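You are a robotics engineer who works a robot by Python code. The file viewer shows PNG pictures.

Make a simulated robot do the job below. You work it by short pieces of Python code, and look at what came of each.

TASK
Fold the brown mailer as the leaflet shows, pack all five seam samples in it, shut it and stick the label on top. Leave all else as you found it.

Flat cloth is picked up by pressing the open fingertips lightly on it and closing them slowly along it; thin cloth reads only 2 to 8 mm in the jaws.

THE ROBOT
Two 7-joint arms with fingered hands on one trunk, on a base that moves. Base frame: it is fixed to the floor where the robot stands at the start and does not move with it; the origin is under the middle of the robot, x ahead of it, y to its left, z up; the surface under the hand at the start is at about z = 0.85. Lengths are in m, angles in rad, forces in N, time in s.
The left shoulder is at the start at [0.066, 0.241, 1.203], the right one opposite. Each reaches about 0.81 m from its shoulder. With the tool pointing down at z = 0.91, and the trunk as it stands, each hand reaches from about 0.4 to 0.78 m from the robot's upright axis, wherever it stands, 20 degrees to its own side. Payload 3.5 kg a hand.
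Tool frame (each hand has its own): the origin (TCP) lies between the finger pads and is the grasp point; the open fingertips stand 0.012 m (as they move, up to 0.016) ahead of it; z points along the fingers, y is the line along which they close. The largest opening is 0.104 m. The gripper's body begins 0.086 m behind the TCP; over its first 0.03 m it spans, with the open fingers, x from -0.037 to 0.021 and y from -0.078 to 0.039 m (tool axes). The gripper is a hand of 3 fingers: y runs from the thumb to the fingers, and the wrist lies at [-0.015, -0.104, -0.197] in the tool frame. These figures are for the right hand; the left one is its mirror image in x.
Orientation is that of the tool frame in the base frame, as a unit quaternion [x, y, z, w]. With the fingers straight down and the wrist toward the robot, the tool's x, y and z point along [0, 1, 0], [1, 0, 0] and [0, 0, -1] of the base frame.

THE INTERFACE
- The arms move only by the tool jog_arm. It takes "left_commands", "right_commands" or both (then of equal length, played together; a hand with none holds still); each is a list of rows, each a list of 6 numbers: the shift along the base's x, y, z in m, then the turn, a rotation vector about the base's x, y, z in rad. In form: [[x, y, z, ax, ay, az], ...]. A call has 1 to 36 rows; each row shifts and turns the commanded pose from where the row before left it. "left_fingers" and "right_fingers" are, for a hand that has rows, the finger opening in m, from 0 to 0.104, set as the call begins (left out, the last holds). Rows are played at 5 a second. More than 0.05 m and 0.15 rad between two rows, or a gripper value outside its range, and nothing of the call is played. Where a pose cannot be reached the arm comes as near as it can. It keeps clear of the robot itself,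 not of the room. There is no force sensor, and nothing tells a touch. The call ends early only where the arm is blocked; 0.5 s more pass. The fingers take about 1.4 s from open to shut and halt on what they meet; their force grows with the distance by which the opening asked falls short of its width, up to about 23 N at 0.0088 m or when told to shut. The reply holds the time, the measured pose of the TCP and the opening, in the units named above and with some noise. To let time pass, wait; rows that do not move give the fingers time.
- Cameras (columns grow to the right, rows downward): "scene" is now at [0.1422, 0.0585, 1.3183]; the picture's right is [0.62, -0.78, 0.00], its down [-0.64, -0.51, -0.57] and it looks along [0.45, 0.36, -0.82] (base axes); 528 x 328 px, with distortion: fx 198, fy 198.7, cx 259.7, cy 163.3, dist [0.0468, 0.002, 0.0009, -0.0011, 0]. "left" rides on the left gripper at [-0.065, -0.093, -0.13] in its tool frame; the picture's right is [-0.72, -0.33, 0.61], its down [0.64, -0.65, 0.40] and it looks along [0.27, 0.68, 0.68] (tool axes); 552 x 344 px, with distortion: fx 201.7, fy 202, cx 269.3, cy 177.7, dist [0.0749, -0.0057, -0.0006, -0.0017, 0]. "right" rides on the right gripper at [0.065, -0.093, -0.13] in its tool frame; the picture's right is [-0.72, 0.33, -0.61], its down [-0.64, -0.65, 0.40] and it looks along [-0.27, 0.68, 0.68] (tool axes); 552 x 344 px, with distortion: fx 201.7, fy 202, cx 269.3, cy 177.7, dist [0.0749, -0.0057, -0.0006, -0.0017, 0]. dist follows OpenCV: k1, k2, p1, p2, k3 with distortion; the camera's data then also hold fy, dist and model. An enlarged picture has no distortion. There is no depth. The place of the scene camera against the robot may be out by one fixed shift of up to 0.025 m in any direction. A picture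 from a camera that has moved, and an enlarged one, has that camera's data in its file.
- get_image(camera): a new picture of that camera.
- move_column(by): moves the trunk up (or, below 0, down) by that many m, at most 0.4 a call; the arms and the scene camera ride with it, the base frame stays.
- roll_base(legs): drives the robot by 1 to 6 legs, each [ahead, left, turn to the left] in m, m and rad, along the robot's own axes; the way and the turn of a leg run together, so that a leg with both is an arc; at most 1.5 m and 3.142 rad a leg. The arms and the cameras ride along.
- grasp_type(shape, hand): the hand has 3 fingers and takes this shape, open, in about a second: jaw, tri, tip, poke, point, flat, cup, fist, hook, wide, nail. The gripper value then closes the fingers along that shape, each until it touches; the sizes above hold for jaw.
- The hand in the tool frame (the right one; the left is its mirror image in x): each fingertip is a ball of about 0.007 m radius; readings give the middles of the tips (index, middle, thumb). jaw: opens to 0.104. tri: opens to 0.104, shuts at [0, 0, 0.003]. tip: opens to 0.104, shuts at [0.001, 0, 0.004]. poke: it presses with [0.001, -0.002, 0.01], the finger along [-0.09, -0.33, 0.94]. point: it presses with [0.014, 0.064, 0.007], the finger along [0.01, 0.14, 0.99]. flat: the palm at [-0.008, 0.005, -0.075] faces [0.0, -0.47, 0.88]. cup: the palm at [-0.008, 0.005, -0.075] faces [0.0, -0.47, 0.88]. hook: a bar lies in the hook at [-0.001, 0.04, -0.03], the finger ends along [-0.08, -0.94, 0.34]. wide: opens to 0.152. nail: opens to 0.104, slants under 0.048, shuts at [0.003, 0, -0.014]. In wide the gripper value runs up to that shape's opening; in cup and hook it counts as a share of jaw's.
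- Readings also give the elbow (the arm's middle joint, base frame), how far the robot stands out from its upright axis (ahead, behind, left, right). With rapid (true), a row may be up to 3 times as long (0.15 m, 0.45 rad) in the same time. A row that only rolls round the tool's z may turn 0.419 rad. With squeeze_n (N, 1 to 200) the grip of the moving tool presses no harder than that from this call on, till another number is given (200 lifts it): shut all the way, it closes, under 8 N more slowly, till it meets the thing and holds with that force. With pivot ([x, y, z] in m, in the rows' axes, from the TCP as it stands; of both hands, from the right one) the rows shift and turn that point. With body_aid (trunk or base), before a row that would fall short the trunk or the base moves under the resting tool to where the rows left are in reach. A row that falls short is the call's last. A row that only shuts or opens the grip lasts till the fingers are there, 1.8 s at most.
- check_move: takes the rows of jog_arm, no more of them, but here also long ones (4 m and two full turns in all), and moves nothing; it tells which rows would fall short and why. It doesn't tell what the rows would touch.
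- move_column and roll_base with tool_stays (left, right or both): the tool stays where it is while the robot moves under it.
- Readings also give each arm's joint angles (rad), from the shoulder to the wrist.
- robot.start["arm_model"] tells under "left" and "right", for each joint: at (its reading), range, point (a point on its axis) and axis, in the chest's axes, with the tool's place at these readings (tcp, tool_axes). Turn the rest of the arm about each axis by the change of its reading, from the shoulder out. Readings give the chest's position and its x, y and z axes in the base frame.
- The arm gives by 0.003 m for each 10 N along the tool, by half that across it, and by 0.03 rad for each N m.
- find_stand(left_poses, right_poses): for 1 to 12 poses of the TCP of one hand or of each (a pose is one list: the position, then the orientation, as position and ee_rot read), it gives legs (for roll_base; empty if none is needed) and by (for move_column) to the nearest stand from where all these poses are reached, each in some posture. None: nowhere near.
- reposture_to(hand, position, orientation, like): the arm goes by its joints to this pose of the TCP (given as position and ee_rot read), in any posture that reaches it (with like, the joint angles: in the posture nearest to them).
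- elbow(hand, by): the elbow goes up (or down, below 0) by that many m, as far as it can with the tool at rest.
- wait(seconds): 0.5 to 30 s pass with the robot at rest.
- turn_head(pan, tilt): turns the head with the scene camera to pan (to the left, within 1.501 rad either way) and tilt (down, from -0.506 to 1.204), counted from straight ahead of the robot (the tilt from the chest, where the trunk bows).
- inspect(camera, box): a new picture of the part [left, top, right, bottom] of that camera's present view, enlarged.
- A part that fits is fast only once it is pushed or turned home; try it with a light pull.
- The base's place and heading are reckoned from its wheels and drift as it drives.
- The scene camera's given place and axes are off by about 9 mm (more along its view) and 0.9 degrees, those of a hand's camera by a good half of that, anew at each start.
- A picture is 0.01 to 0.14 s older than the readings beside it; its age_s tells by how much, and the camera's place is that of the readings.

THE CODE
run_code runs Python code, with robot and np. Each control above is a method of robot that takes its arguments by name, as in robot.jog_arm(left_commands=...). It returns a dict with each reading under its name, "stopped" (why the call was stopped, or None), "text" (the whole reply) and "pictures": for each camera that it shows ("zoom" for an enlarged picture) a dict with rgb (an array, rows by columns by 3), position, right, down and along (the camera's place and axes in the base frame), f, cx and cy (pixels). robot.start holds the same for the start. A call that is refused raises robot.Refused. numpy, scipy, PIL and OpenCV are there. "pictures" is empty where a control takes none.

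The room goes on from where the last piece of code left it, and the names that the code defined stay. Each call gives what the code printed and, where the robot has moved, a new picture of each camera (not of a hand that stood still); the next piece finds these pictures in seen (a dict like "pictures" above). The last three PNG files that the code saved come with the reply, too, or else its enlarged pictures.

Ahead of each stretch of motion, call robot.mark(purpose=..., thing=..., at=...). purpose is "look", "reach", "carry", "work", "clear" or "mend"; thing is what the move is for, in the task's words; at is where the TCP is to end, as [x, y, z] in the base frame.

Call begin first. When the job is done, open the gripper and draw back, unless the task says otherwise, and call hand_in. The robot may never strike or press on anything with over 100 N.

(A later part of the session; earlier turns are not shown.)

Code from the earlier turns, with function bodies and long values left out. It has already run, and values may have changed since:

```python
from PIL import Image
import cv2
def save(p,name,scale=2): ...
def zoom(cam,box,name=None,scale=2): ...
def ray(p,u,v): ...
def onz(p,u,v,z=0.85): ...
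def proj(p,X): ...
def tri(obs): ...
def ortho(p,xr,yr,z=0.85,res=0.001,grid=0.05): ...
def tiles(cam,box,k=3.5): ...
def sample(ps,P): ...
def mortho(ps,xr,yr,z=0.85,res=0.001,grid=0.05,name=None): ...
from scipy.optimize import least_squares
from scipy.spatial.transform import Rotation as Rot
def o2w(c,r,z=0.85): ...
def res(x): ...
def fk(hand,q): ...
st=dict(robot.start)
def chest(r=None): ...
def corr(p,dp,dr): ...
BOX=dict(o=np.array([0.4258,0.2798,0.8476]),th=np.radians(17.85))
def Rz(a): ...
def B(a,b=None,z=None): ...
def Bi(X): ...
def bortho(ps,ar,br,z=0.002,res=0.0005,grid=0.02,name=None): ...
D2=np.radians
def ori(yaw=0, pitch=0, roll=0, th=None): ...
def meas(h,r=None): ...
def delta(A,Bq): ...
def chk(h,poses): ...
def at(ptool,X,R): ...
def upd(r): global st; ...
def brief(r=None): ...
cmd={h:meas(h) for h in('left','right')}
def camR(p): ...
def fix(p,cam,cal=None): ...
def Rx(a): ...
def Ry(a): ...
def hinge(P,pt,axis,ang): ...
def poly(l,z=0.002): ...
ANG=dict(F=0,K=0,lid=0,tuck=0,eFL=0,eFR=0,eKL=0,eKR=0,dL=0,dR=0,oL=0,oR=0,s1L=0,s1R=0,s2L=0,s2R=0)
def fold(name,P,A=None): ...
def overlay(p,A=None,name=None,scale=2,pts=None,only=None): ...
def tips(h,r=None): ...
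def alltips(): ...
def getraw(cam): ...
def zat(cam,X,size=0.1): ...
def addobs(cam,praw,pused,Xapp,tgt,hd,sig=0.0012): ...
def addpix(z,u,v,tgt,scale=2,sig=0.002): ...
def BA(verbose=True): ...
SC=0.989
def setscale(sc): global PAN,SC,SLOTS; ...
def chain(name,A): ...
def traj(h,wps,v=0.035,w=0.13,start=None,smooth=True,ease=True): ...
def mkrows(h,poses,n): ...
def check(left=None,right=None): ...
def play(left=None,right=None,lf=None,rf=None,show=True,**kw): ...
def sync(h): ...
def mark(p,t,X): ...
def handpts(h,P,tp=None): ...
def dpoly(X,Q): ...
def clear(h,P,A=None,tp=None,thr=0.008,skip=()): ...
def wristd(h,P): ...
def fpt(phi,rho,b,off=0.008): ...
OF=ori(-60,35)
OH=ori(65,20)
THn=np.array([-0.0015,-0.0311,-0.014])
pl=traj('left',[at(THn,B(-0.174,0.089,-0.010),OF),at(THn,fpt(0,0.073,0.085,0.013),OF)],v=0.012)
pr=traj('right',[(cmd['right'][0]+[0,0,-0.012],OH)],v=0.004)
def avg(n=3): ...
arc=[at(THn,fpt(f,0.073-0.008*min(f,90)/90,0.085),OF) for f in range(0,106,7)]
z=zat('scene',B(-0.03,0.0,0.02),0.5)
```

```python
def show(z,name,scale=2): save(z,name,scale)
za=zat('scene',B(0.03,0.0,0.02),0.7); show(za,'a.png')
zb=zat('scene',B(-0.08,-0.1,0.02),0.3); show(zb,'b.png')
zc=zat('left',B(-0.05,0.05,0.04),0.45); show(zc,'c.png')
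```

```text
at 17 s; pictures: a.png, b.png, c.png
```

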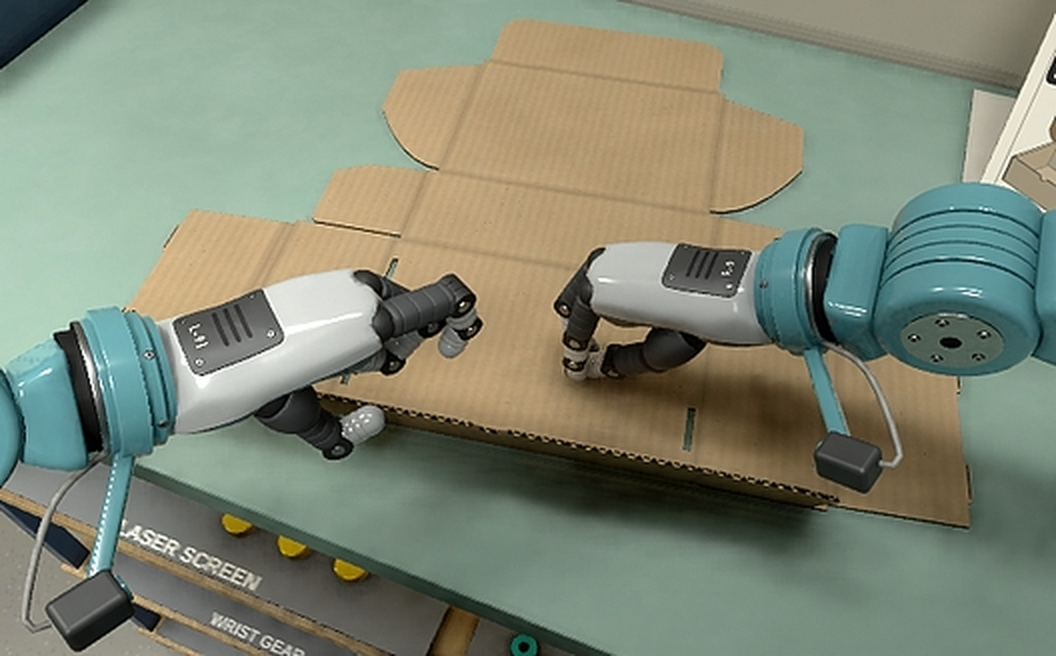

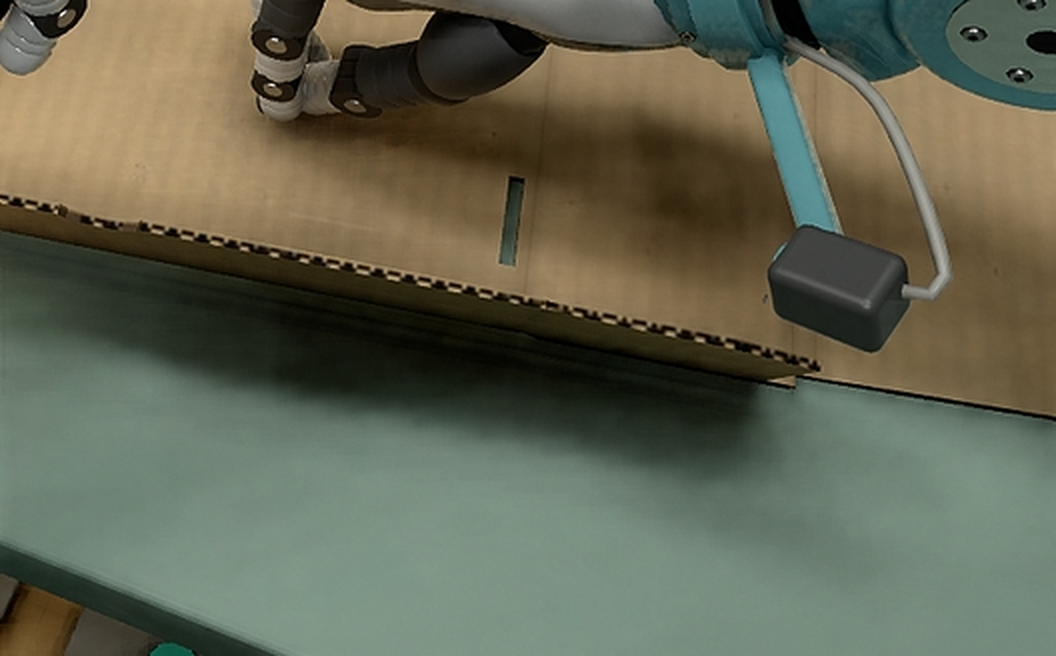

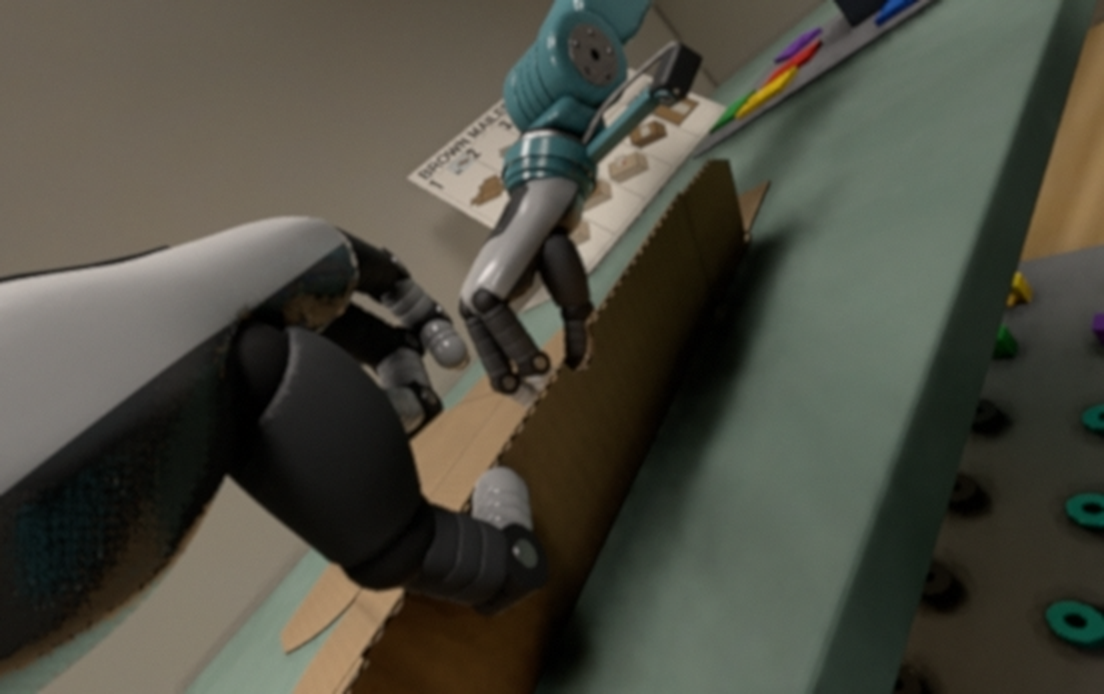

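```python
def fitbox(picks,angs=(),pose=True,apply=True,tilt=False,scale=2):
    # picks: (zoom, u, v, panel, a_mm, b_mm)
    th0=BOX['th']; o0=BOX['o'].copy(); n=(6 if tilt else 3) if pose else 0
    def f(x):
        A=dict(ANG); A.update(dict(zip(angs,x[n:]))); out=[]
        for z,u,v,pn,a,b in picks:
            P=fold(pn,[[a*SC/1000,b*SC/1000,0.002]],A)[0]
            if tilt: P=Rot.from_rotvec([x[4],x[5],0]).apply(P)+[0,0,x[3]]
            X=o0+Rz(th0)@(np.r_[x[:2],0]+Rz(x[2])@P) if pose else B(P)
            o,d=ray(z,(u+.5)/scale-.5,(v+.5)/scale-.5); e=(X-o)-d*((X-o)@d); out+=list(e*1000)
        out+=[(x[n+i]-ANG[k])*0.003 for i,k in enumerate(angs)]
        return np.array(out)
    so=least_squares(f,np.r_[np.zeros(n),[ANG[k] for k in angs]],x_scale=np.r_[np.full(n,0.01),np.full(len(angs),5.)]); x=so.x
    print('move',x[:2],'turn',round(np.degrees(x[2]),2) if pose else None,x[3:6] if tilt else '',dict(zip(angs,x[n:].round(1).tolist())),'res mm',np.linalg.norm(so.fun[:3*len(picks)].reshape(-1,3),axis=1).round(1))
    if apply:
        if pose: BOX['o']=o0+Rz(th0)@np.r_[x[:2],0]; BOX['th']=th0+x[2]
        ANG.update(dict(zip(angs,x[n:].tolist())))
    return x
ANG['F']=70
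pk=[(za,399,71,'dL',274,177),(za,384,108,'dL',221,177),(za,803,128,'dR',274,-177),(za,803,170,'dR',221,-177),(za,191,209,'iL',71.5,281.5),(za,969,526,'iR',-71.5,-281.5),(zb,512,222,'base',-40.8,-112.6),(zb,795,387,'oR',-78.5,-199),(zb,819,367,'eFR',-138,-189),(zc,727,160,'eFR',-138,-189),(zc,582,370,'F',-150,4)]
fitbox(pk[:-1],['F'],tilt=True,apply=False); fitbox(pk[:-1],['F']); brief()
overlay(za,name='a.png',pts=alltips()); overlay(zc,name='b.png',pts=alltips());
```

```text
move [ 0.0297 -0.0001] turn -11.87 [-0.0001 -0.0045  0.0006] {'F': 65.5} res mm [1.2 1.8 0.6 0.7 0.5 1.1 0.8 0.5 0.3 0.4]
move [ 0.0296 -0.0005] turn -11.78  {'F': 65.8} res mm [1.3 2.1 0.6 0.9 0.1 1.3 0.5 0.4 0.9 0.8]
left box [-0.0918  0.0401  0.0736] err [-0.0027  0.0002  0.0014] rot [ 0.0022 -0.0008 -0.0026] w 0.0466 nail q [0.093, 0.293, -0.204, 2.208, 1.066, -1.052, -0.668]
    tips [[-0.0821, 0.0276, 0.1022], [-0.1047, 0.069, 0.1105], [-0.1146, 0.0654, 0.0684]] elbow [-0.4632  0.2359  0.0615]
right box [-0.0149 -0.0428  0.0134] err [ 0.0005 -0.0001  0.0044] rot [ 0.0022 -0.0064  0.0006] w 0.0 jaw q [1.302, 0.77, -1.71, 1.855, 1.033, -0.269, 0.145]
    tips [[-0.0196, -0.0361, 0.0103], [-0.0041, -0.0428, 0.0119], [-0.0145, -0.0449, 0.0112]] elbow [-0.1128 -0.4604  0.2573]
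stopped None t 16.6
at 17 s; pictures: a.png, b.png
```

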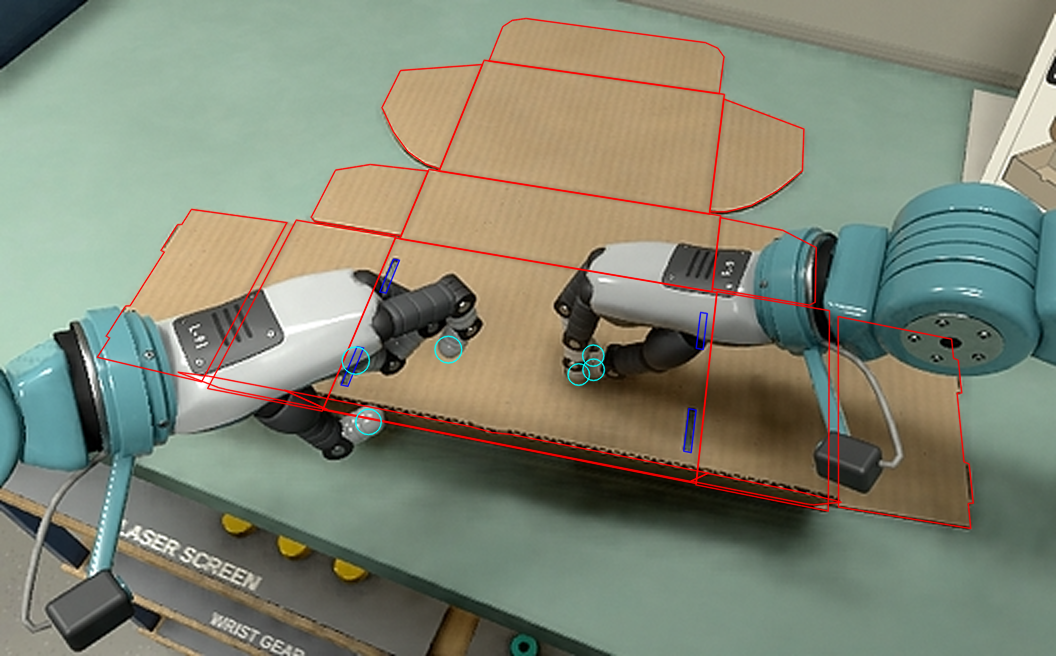

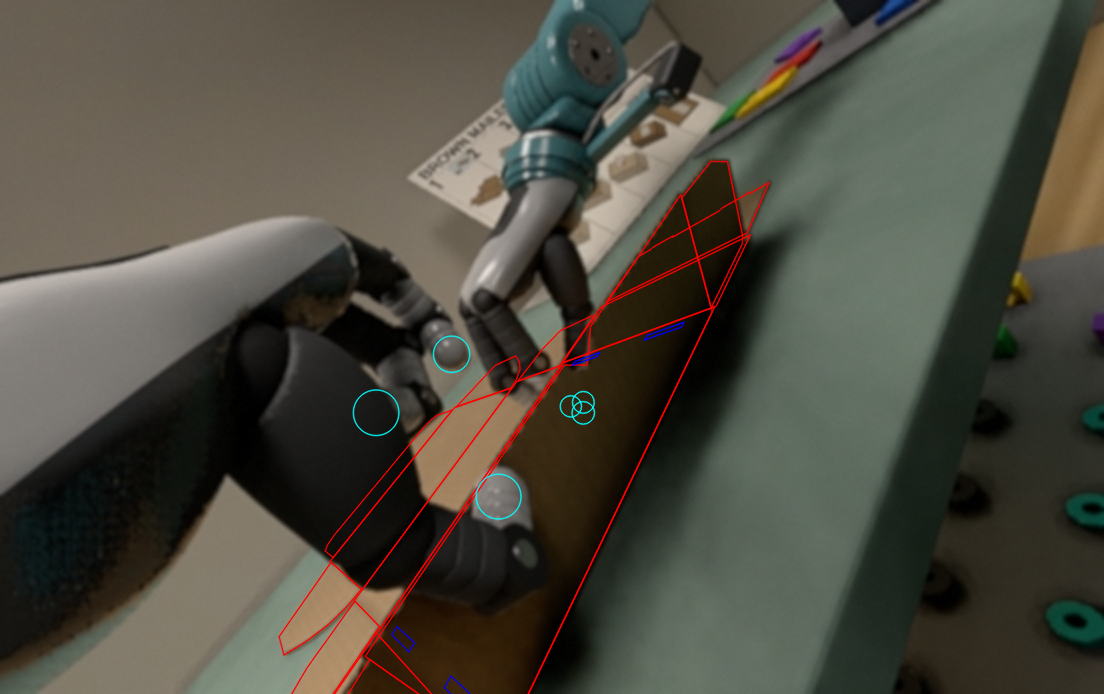

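```python
OF=ori(-70,35)
pl=traj('left',[at(THn,fpt(45,0.068,0.065),OF)],v=0.01,w=0.08)
OH=ori(90,0)
pr=traj('right',[(cmd['right'][0]+[0,0,0.018],cmd['right'][1]),(B(0.02,0.0,0.024),OH)],v=0.012,w=0.08)
mark('mend','brown mailer: hold the base in line with the push',pr[-1][0])
if check(pl,pr):
    play(pl[:3],pr[:3],show=False); play(pl[3:],pr[3:],rf=0.09,squeeze_n=200)
zb=zat('scene',B(-0.05,0.0,0.02),0.55); show(zb,'a.png')
zc=zat('left',B(-0.09,0.0,0.04),0.4); show(zc,'b.png')
```

```text
left: every row is in reach
right: every row is in reach
left box [-0.1169  0.0351  0.0503] err [0.0006 0.0011 0.0005] rot [-0.0011 -0.0028  0.0003] w 0.0455 nail q [0.208, 0.394, -0.257, 1.995, 1.482, -1.208, -1.018]
    tips [[-0.1125, 0.02, 0.079], [-0.1183, 0.0668, 0.0871], [-0.1295, 0.0671, 0.0448]] elbow [-0.4383  0.2653  0.075 ]
right box [0.0204 0.0022 0.0252] err [0.0004 0.0022 0.0012] rot [ 0.0039 -0.0022  0.0006] w 0.0888 jaw q [1.581, 0.393, -1.834, 1.443, 1.782, -0.644, -0.461]
    tips [[0.0154, 0.0539, 0.0214], [0.0308, 0.0534, 0.0219], [0.0211, -0.05, 0.0213]] elbow [-0.0644 -0.3487  0.3111]
stopped None t 19.2
at 19 s; pictures: scene, right, left, a.png, b.png
```

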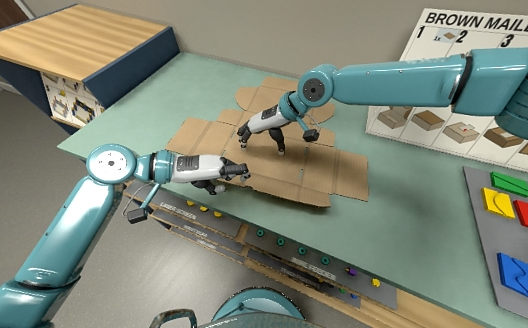

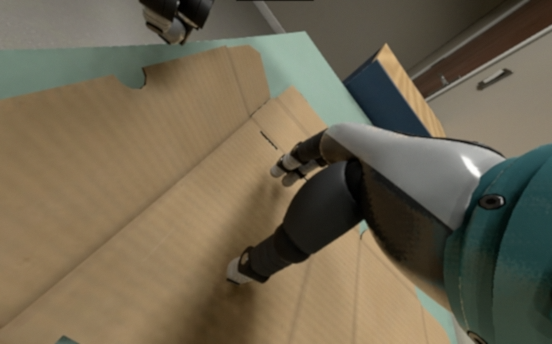

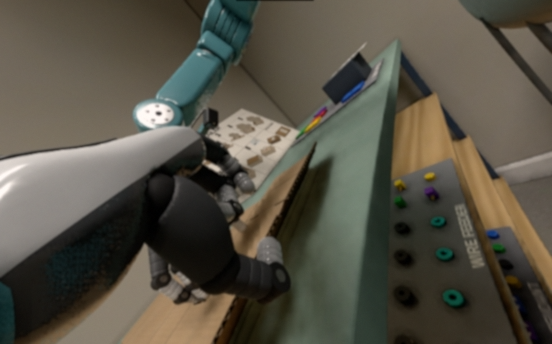

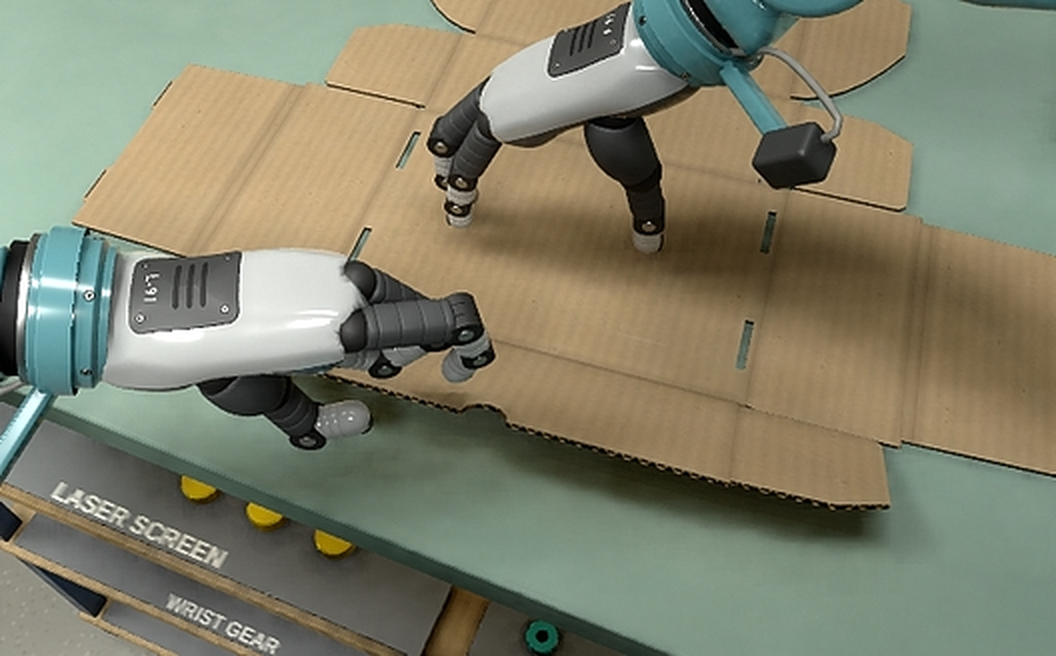

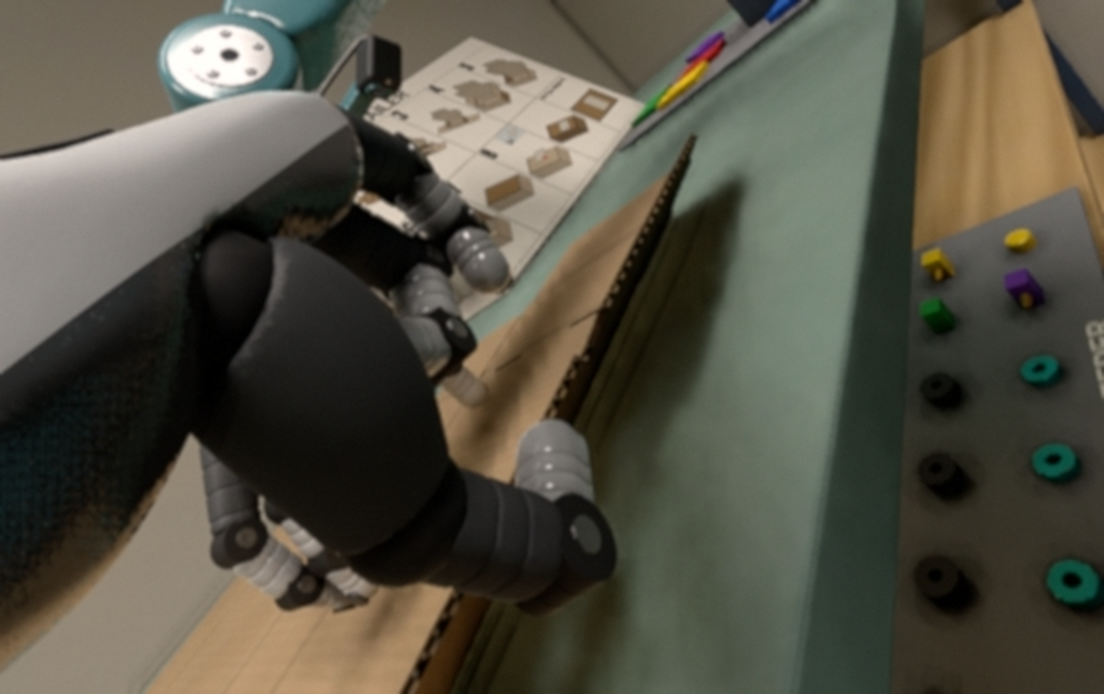

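```python
pk=[(zb,408,150,'base',40.8,112.6),(zb,768,232,'base',40.8,-112.6),(zb,745,344,'base',-40.8,-112.6),(zb,190,65,'iL',71.5,281.5),(zb,72,221,'iL',-71.5,281.5),(zb,901,446,'oR',-78.5,-199),(zb,889,506,'eFR',-138,-189),(zc,694,136,'eFR',-138,-189),(zb,507,422,'F',-155.5,-11)]
fitbox(pk,['F']); brief(); overlay(zb,name='a.png',pts=alltips());
```

```text
move [ 0.0271 -0.0038] turn -4.25  {'F': 32.1} res mm [0.8 0.4 0.7 2.  0.8 0.9 0.9 1.4 0.2]
left box [-0.1464  0.0281  0.0503] err [0.0005 0.0011 0.0005] rot [-0.0009 -0.0028  0.0003] w 0.0455 nail q [0.208, 0.394, -0.257, 1.995, 1.482, -1.208, -1.018]
    tips [[-0.141, 0.0134, 0.079], [-0.1502, 0.0596, 0.0871], [-0.1614, 0.0591, 0.0448]] elbow [-0.484   0.2338  0.075 ]
right box [-0.0071  0.0055  0.0252] err [0.0002 0.0022 0.0012] rot [ 0.004  -0.002   0.0006] w 0.0888 jaw q [1.581, 0.393, -1.834, 1.443, 1.782, -0.644, -0.461]
    tips [[-0.0159, 0.0567, 0.0214], [-0.0005, 0.0573, 0.0219], [-0.0025, -0.0465, 0.0213]] elbow [-0.0657 -0.3507  0.3111]
stopped None t 19.2
at 19 s; pictures: a.png
```

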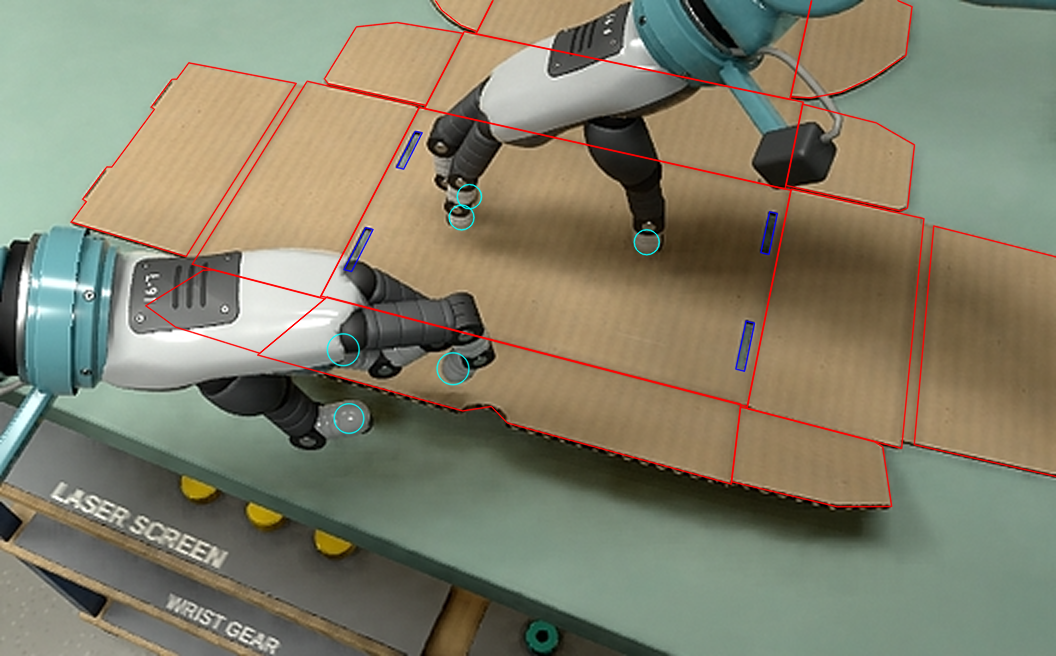

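```python
OH=ori(90,0)
pr=traj('right',[(B(0.015,0.0,0.018),OH),(B(0.015,0.0,0.009),OH)],v=[0.012,0.005])
mark('mend','brown mailer: slide it back square',pr[-1][0])
play(right=pr)
def slide(o_new,th_new,hands=('right',),v=0.012):
    o0=BOX['o'].copy(); t0=BOX['th']; o1=np.r_[o_new,o0[2]]; n=int(np.ceil(max(np.linalg.norm(o1-o0)/v,abs(th_new-t0)/0.04)))+1
    w=np.ones(n); w[0]=w[-1]=0.5; ts=np.cumsum(w)/w.sum(); out={}
    for h in hands: out[h]=[(o0+(o1-o0)*t+Rz((th_new-t0)*t)@(cmd[h][0]-o0),Rz((th_new-t0)*t)@cmd[h][1]) for t in ts]
    return out,o1
o_,o1=slide([0.413,0.283],D2(15),('left','right'))
print(BOX, np.round([wristd('left',P) for P in o_['left']],2))
if check(o_['left'],o_['right']):
    mark('mend','brown mailer: slide it back square',o_['right'][-1][0])
    BOX['o']=o1; BOX['th']=D2(15); play(o_['left'],o_['right'])
    zb=zat('scene',B(-0.03,0.0,0.02),0.6); overlay(zb,name='a.png',pts=alltips())
```

```text
left box [-0.1468  0.0281  0.0505] err [0.0002 0.001  0.0007] rot [-0.003  -0.0052  0.0012] w 0.0455 nail q [0.208, 0.394, -0.257, 1.995, 1.482, -1.208, -1.018]
    tips [[-0.1413, 0.0134, 0.0792], [-0.1506, 0.0596, 0.0873], [-0.1617, 0.059, 0.0449]] elbow [-0.484   0.2338  0.075 ]
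right box [0.0148 0.0008 0.013 ] err [-0.0002  0.0008  0.004 ] rot [ 0.008  -0.0002  0.0046] w 0.088 jaw q [1.543, 0.391, -1.822, 1.368, 1.777, -0.627, -0.463]
    tips [[0.0096, 0.0525, 0.0094], [0.025, 0.0521, 0.0099], [0.0157, -0.0513, 0.0089]] elbow [-0.0674 -0.3498  0.3013]
stopped None t 20.4
{'o': array([0.4755, 0.2937, 0.8514]), 'th': np.float64(0.05135103580760103)} [0.36 0.34 0.33 0.31 0.3  0.28 0.28]
left: every row is in reach
right: every row is in reach
left box [-0.1474  0.0275  0.0515] err [-0.0004  0.0005  0.0017] rot [ 0.0009 -0.0007 -0.0027] w 0.0455 nail q [-0.162, 0.365, -0.251, 2.361, 1.154, -1.021, -0.838]
    tips [[-0.1419, 0.0127, 0.0801], [-0.151, 0.0589, 0.0884], [-0.1623, 0.0585, 0.046]] elbow [-0.4676  0.3136  0.075 ]
right box [0.0164 0.0009 0.0125] err [0.0014 0.0009 0.0035] rot [ 0.0054 -0.0047 -0.0032] w 0.0896 jaw q [1.559, 0.428, -1.85, 1.566, 1.758, -0.632, -0.517]
    tips [[0.0107, 0.0482, 0.0081], [0.0279, 0.0512, 0.0095], [0.0176, -0.0479, 0.0082]] elbow [-0.0802 -0.3424  0.3055]
stopped None t 22.3
at 22 s; pictures: scene, right, left, a.png
```

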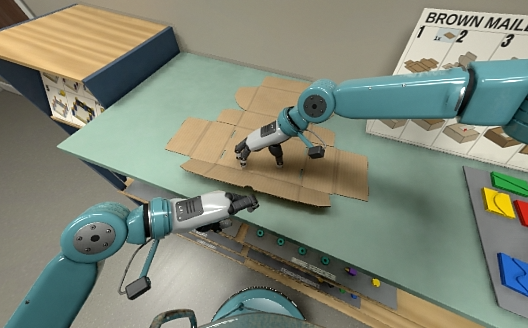

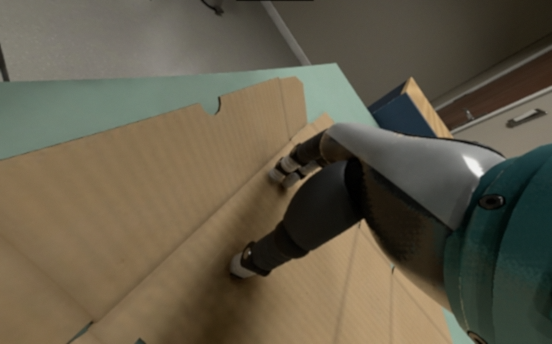

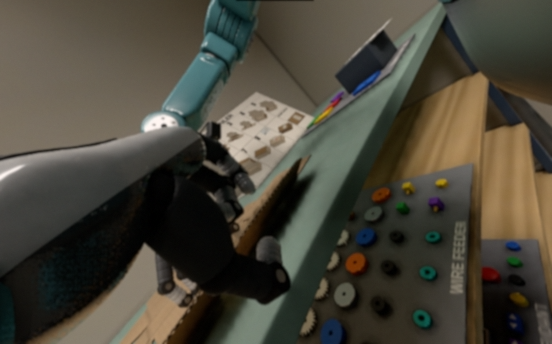

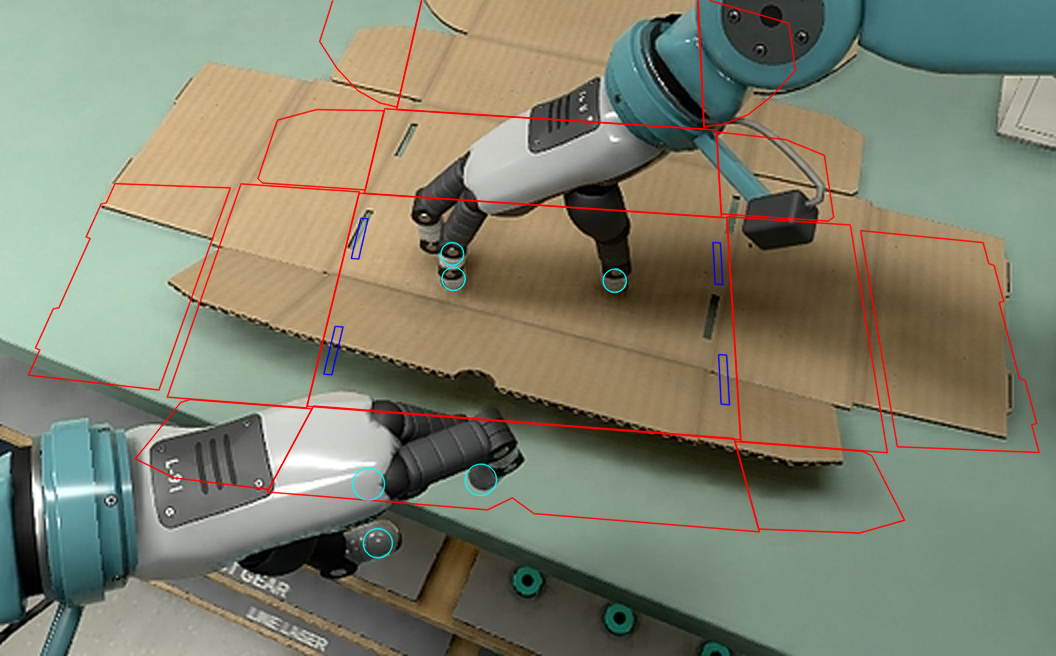

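```python
BOX['o']=np.array([0.4755,0.2937,0.8514]); BOX['th']=0.05135
pk=[(zb,406,140,'base',40.8,112.6),(zb,712,316,'base',-40.8,-112.6),(zb,208,62,'iL',71.5,281.5),(zb,102,207,'iL',-71.5,281.5),(zb,1006,437,'iR',-71.5,-281.5),(zb,843,463,'eFR',-138,-189),(zb,168,284,'eFL',-138,189)]
fitbox(pk,['F'])
OH=ori(88,0); OF=ori(-68,35)
pr=traj('right',[(cmd['right'][0]+[0.005,0,0.014],cmd['right'][1]),(B(0.015,0.0,0.022),OH),(B(0.015,0.0,0.007),OH)],v=[0.012,0.02,0.006])
pl=traj('left',[at(THn,fpt(30,0.085,0.045,0.022),OF),at(THn,fpt(30,0.070,0.045,0.012),OF)],v=0.014)
arc=[at(THn,fpt(f,0.070-0.004*min(f,90)/90,0.045,0.009),OF) for f in np.arange(35,126,6)]
print(clear('right',pr[-1],dict(F=128)))
mark('work','brown mailer: fold the front wall up',arc[-1][0])
if check(pl+arc,pr):
    play(pl,pr); play(left=arc)
    zb=zat('scene',B(-0.03,0.0,0.02),0.6); overlay(zb,dict(F=125),name='a.png',pts=alltips())
    zc=zat('left',B(-0.05,0.0,0.04),0.4); overlay(zc,dict(F=125),name='b.png',pts=alltips())
```

```text
move [ 0.0002 -0.0001] turn 0.16  {'F': 30.7} res mm [0.7 0.2 1.3 1.4 0.9 0.8 0.2]
{}
left: every row is in reach
right: every row is in reach
left box [-0.1298  0.0137  0.0333] err [-0.0005 -0.0008  0.0013] rot [-0.0004 -0.0028  0.0022] w 0.0455 nail q [0.272, 0.353, -0.318, 1.883, 1.478, -1.208, -1.077]
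    tips [[-0.1249, -0.0012, 0.0619], [-0.1324, 0.0453, 0.0701], [-0.1436, 0.0452, 0.0277]] elbow [-0.4661  0.2313  0.0705]
right box [0.0154 0.0003 0.012 ] err [0.0004 0.0003 0.005 ] rot [ 0.0137 -0.0066  0.0007] w 0.0879 jaw q [1.564, 0.398, -1.854, 1.396, 1.744, -0.586, -0.384]
    tips [[0.0119, 0.0533, 0.009], [0.0276, 0.0506, 0.0093], [0.0138, -0.0518, 0.0085]] elbow [-0.068  -0.351   0.3028]
stopped None t 24.5
left box [-0.0346  0.015   0.0688] err [-0.0024  0.0005  0.0022] rot [-0.0029 -0.0032  0.0025] w 0.0461 nail q [0.604, 0.234, -0.374, 1.557, 1.48, -1.248, -1.068]
    tips [[-0.0297, 0.0001, 0.0975], [-0.0372, 0.0466, 0.1055], [-0.0484, 0.0464, 0.0632]] elbow [-0.3632  0.2225  0.1   ]
right box [0.0177 0.0016 0.0122] err [0.0027 0.0016 0.0052] rot [ 0.0137 -0.0066 -0.0053] w 0.087 jaw q [1.564, 0.396, -1.854, 1.395, 1.742, -0.583, -0.382]
    tips [[0.0146, 0.0546, 0.0092], [0.0303, 0.0542, 0.0085], [0.015, -0.0521, 0.0098]] elbow [-0.068  -0.351   0.3028]
stopped None t 28.2
at 28 s; pictures: scene, right, left, a.png, b.png
```

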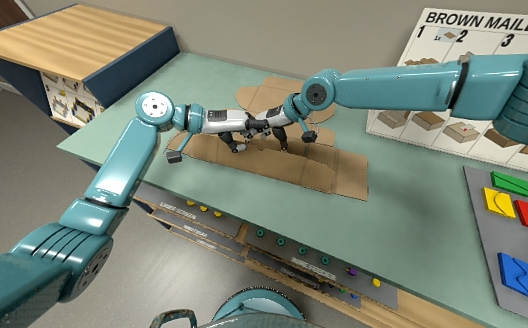

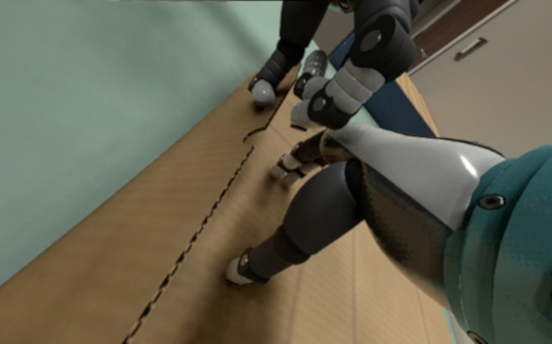

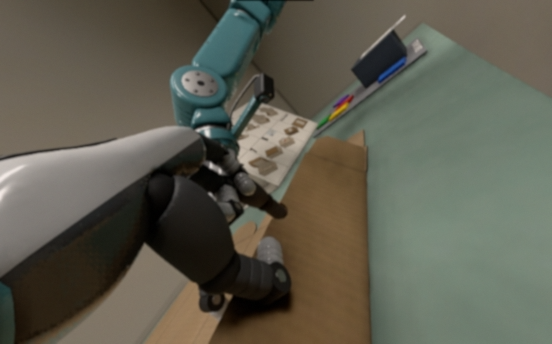

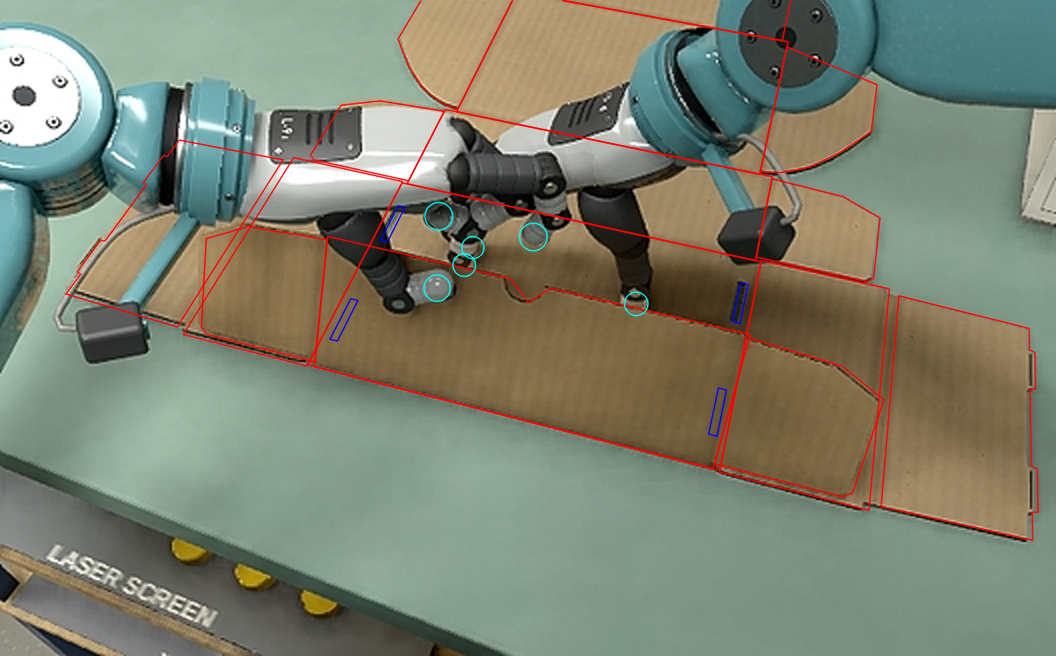

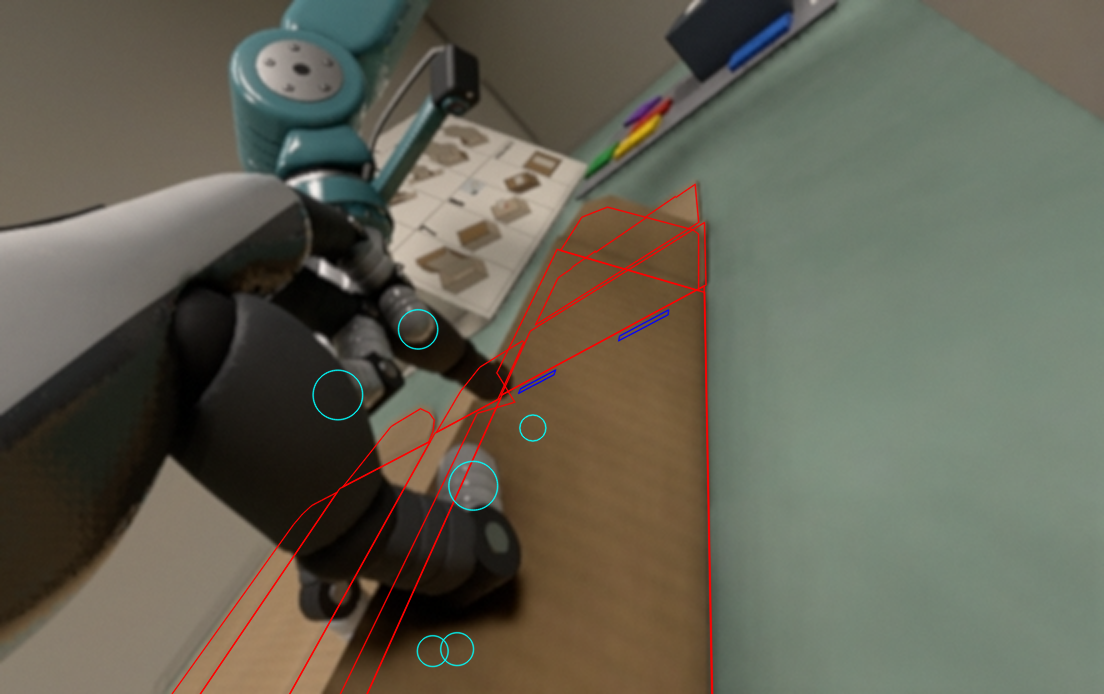

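```python
arc=[at(THn,fpt(f,0.068,0.045,0.009),OF) for f in (120,110,99,88,78,72)]
mark('clear','brown mailer: front wall',arc[-1][0])
play(left=arc)
zb=zat('scene',B(-0.03,0.0,0.02),0.6); overlay(zb,dict(F=90),name='a.png',pts=alltips())
zc=zat('left',B(-0.07,0.0,0.04),0.4); overlay(zc,dict(F=90),name='b.png',pts=alltips());
```

```text
left box [-0.0925  0.0152  0.071 ] err [-0.0002  0.0007  0.0017] rot [-0.001  -0.0029  0.0026] w 0.0463 nail q [0.431, 0.312, -0.332, 1.822, 1.468, -1.251, -0.984]
    tips [[-0.0876, 0.0003, 0.0996], [-0.0951, 0.0468, 0.1078], [-0.1063, 0.0467, 0.0654]] elbow [-0.4176  0.2292  0.0783]
right box [0.0156 0.0029 0.0126] err [0.0006 0.0029 0.0056] rot [ 0.0157 -0.0067 -0.0053] w 0.0922 jaw q [1.566, 0.396, -1.854, 1.396, 1.74, -0.583, -0.379]
    tips [[0.0125, 0.0559, 0.0097], [0.029, 0.0549, 0.0098], [0.0131, -0.0495, 0.0082]] elbow [-0.068  -0.351   0.3028]
stopped None t 30.7
at 31 s; pictures: scene, right, left, a.png, b.png
```

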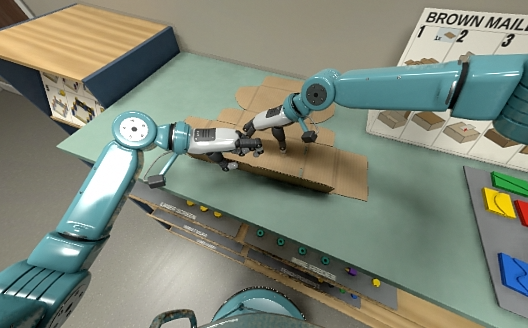

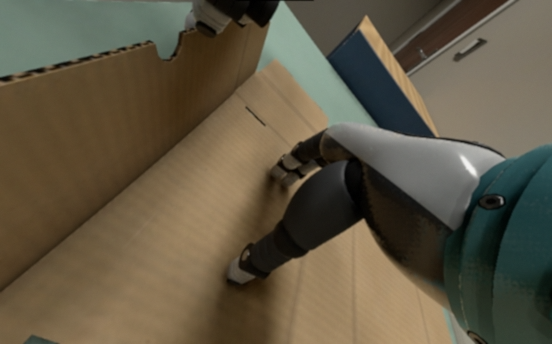

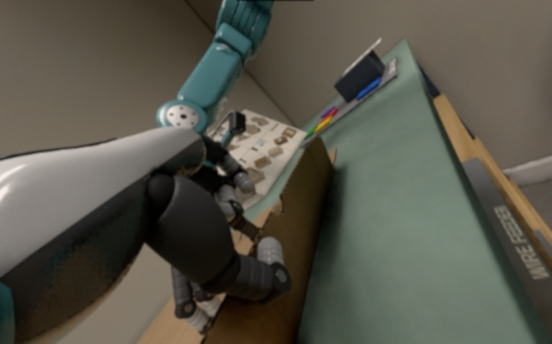

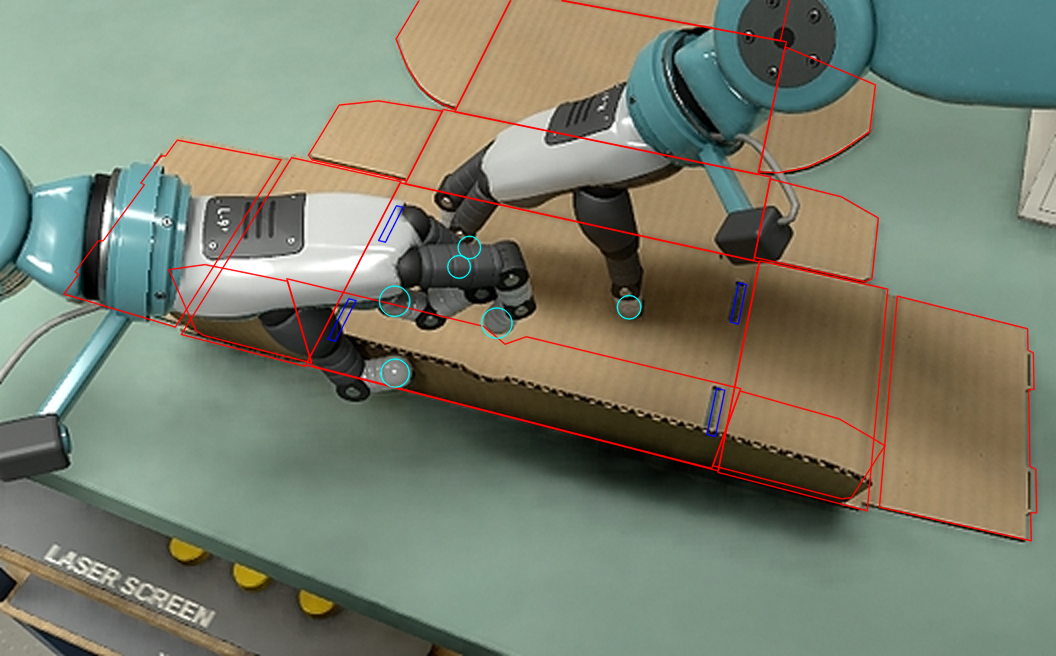

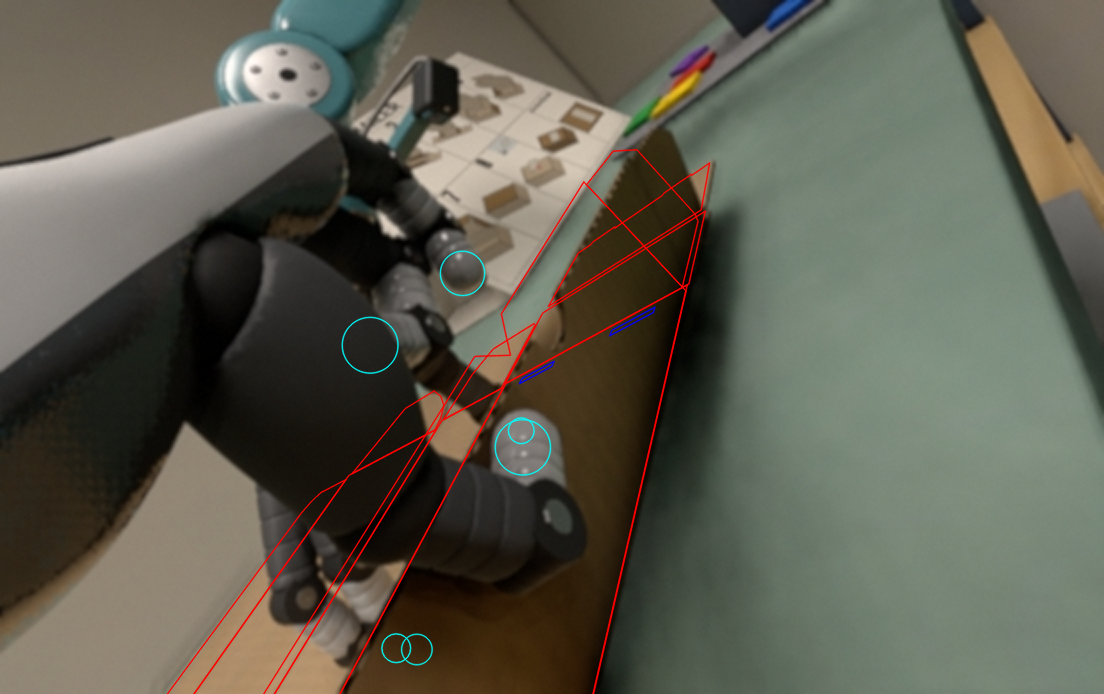

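```python
fitbox([(zb,872,485,'eFR',-138,-189),(zc,664,128,'eFR',-138,-189)],['F'],pose=False)
arc=[at(THn,fpt(f,0.068,0.045,0.009),OF) for f in (66,58,53)]
mark('clear','brown mailer: front wall',arc[-1][0])
play(left=arc)
zb=zat('scene',B(-0.07,-0.1,0.02),0.3); overlay(zb,name='a.png',pts=alltips())
zc=zat('left',B(-0.09,0.0,0.04),0.4); overlay(zc,name='b.png',pts=alltips());
```

```text
move [70.2937] turn None  {'F': 70.3} res mm [3.1 3.1]
left box [-0.1118  0.0144  0.0586] err [-0.001  -0.0001  0.0023] rot [-0.0026 -0.0051  0.0031] w 0.0465 nail q [0.354, 0.335, -0.321, 1.873, 1.471, -1.234, -1.009]
    tips [[-0.107, -0.0004, 0.0873], [-0.1145, 0.0461, 0.0954], [-0.1256, 0.0459, 0.0529]] elbow [-0.436   0.2306  0.079 ]
right box [0.0153 0.0028 0.0122] err [0.0003 0.0028 0.0052] rot [ 0.0178 -0.0048 -0.0013] w 0.0871 jaw q [1.564, 0.396, -1.852, 1.396, 1.744, -0.585, -0.384]
    tips [[0.0119, 0.0558, 0.0094], [0.0273, 0.0538, 0.0096], [0.0134, -0.0499, 0.0081]] elbow [-0.0684 -0.3498  0.3038]
stopped None t 31.7
at 32 s; pictures: scene, right, left, a.png, b.png
```

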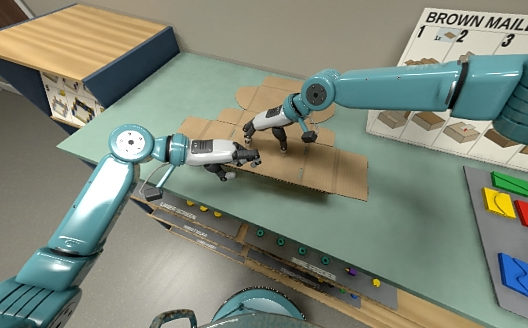

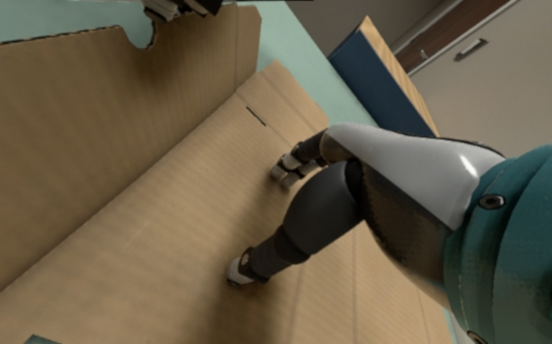

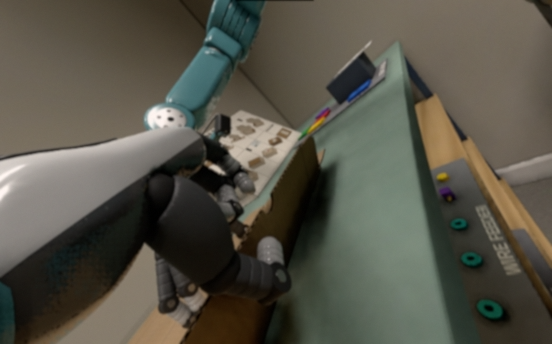

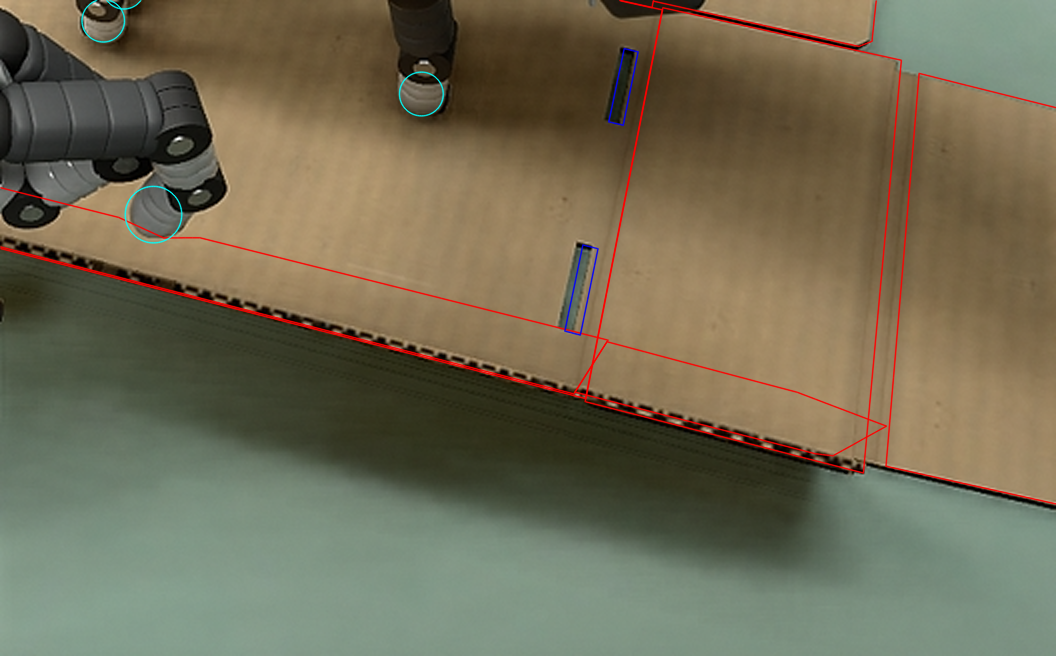

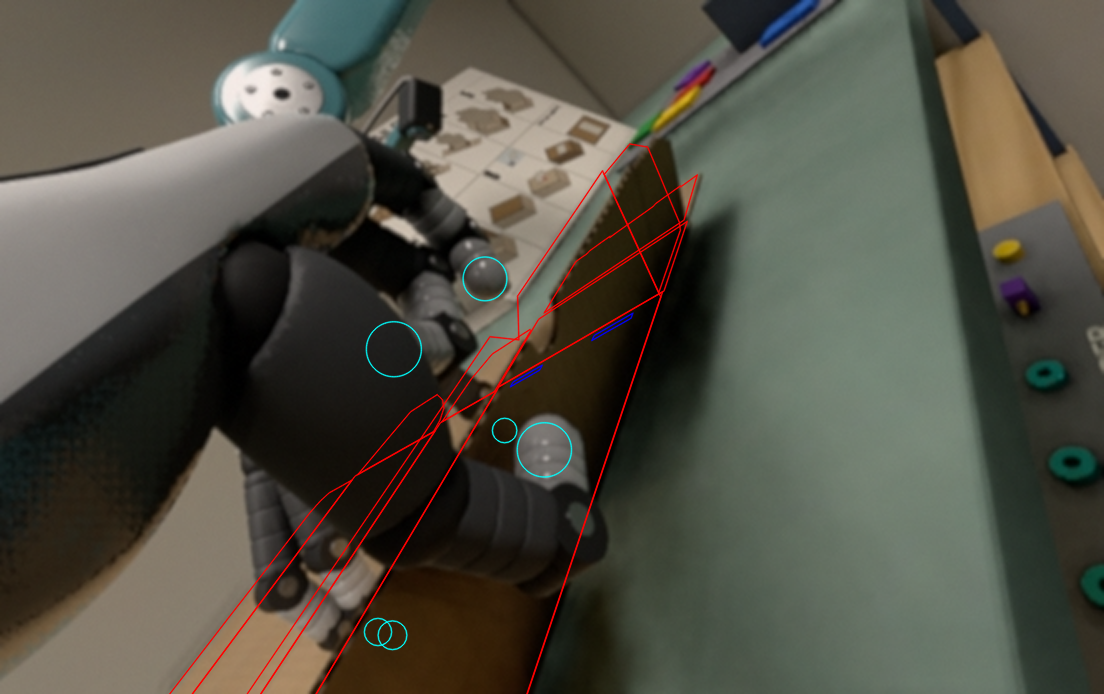

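```python
ANG['F']=58
def tortho(ps,h,x,name,res=0.00035,yr=(-0.16,0.13),zr=(-0.25,0.03)):
    p,R=meas(h); Y=np.arange(yr[0],yr[1],res); Z=np.arange(zr[0],zr[1],res); ZZ,YY=np.meshgrid(Z,Y,indexing='ij')
    P=np.stack([np.full(ZZ.size,x),YY.ravel(),ZZ.ravel()],1)@R.T+p
    im=np.ascontiguousarray(sample(ps,P).reshape(ZZ.shape+(3,))); ov=im.copy()
    for g in np.arange(-0.26,0.14,0.02):
        c=int((g-yr[0])/res); r=int((g-zr[0])/res); cv2.line(ov,(c,0),(c,2000),(255,255,0),1); cv2.line(ov,(0,r),(2000,r),(255,255,0),1)
        for t in(im,ov): cv2.putText(t,'%d'%round(g*1000),(c+2,10),0,0.4,(255,0,0),1); cv2.putText(t,'%d'%round(g*1000),(0,r-2),0,0.4,(255,0,0),1)
    im=cv2.addWeighted(im,0.8,ov,0.2,0)
    for t in st[h+'_fingertips']: cv2.circle(im,(int((t[1]-yr[0])/res),int((t[2]-zr[0])/res)),int(0.007/res),(0,255,255),1)
    Image.fromarray(im).save(name)
zr_=zat('scene',meas('right')[0]+[0,-0.04,0.09],0.3); tortho([zr_],'right',0.008,'a.png')
zl_=zat('scene',meas('left')[0]+[-0.03,0.07,0.04],0.3); tortho([zl_],'left',-0.008,'b.png')
tortho([fix(getraw('left'),'left')],'left',-0.008,'c.png',yr=(-0.09,0.09),zr=(-0.13,0.03),res=0.00025)
```

```text
at 32 s; pictures: a.png, b.png, c.png
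```

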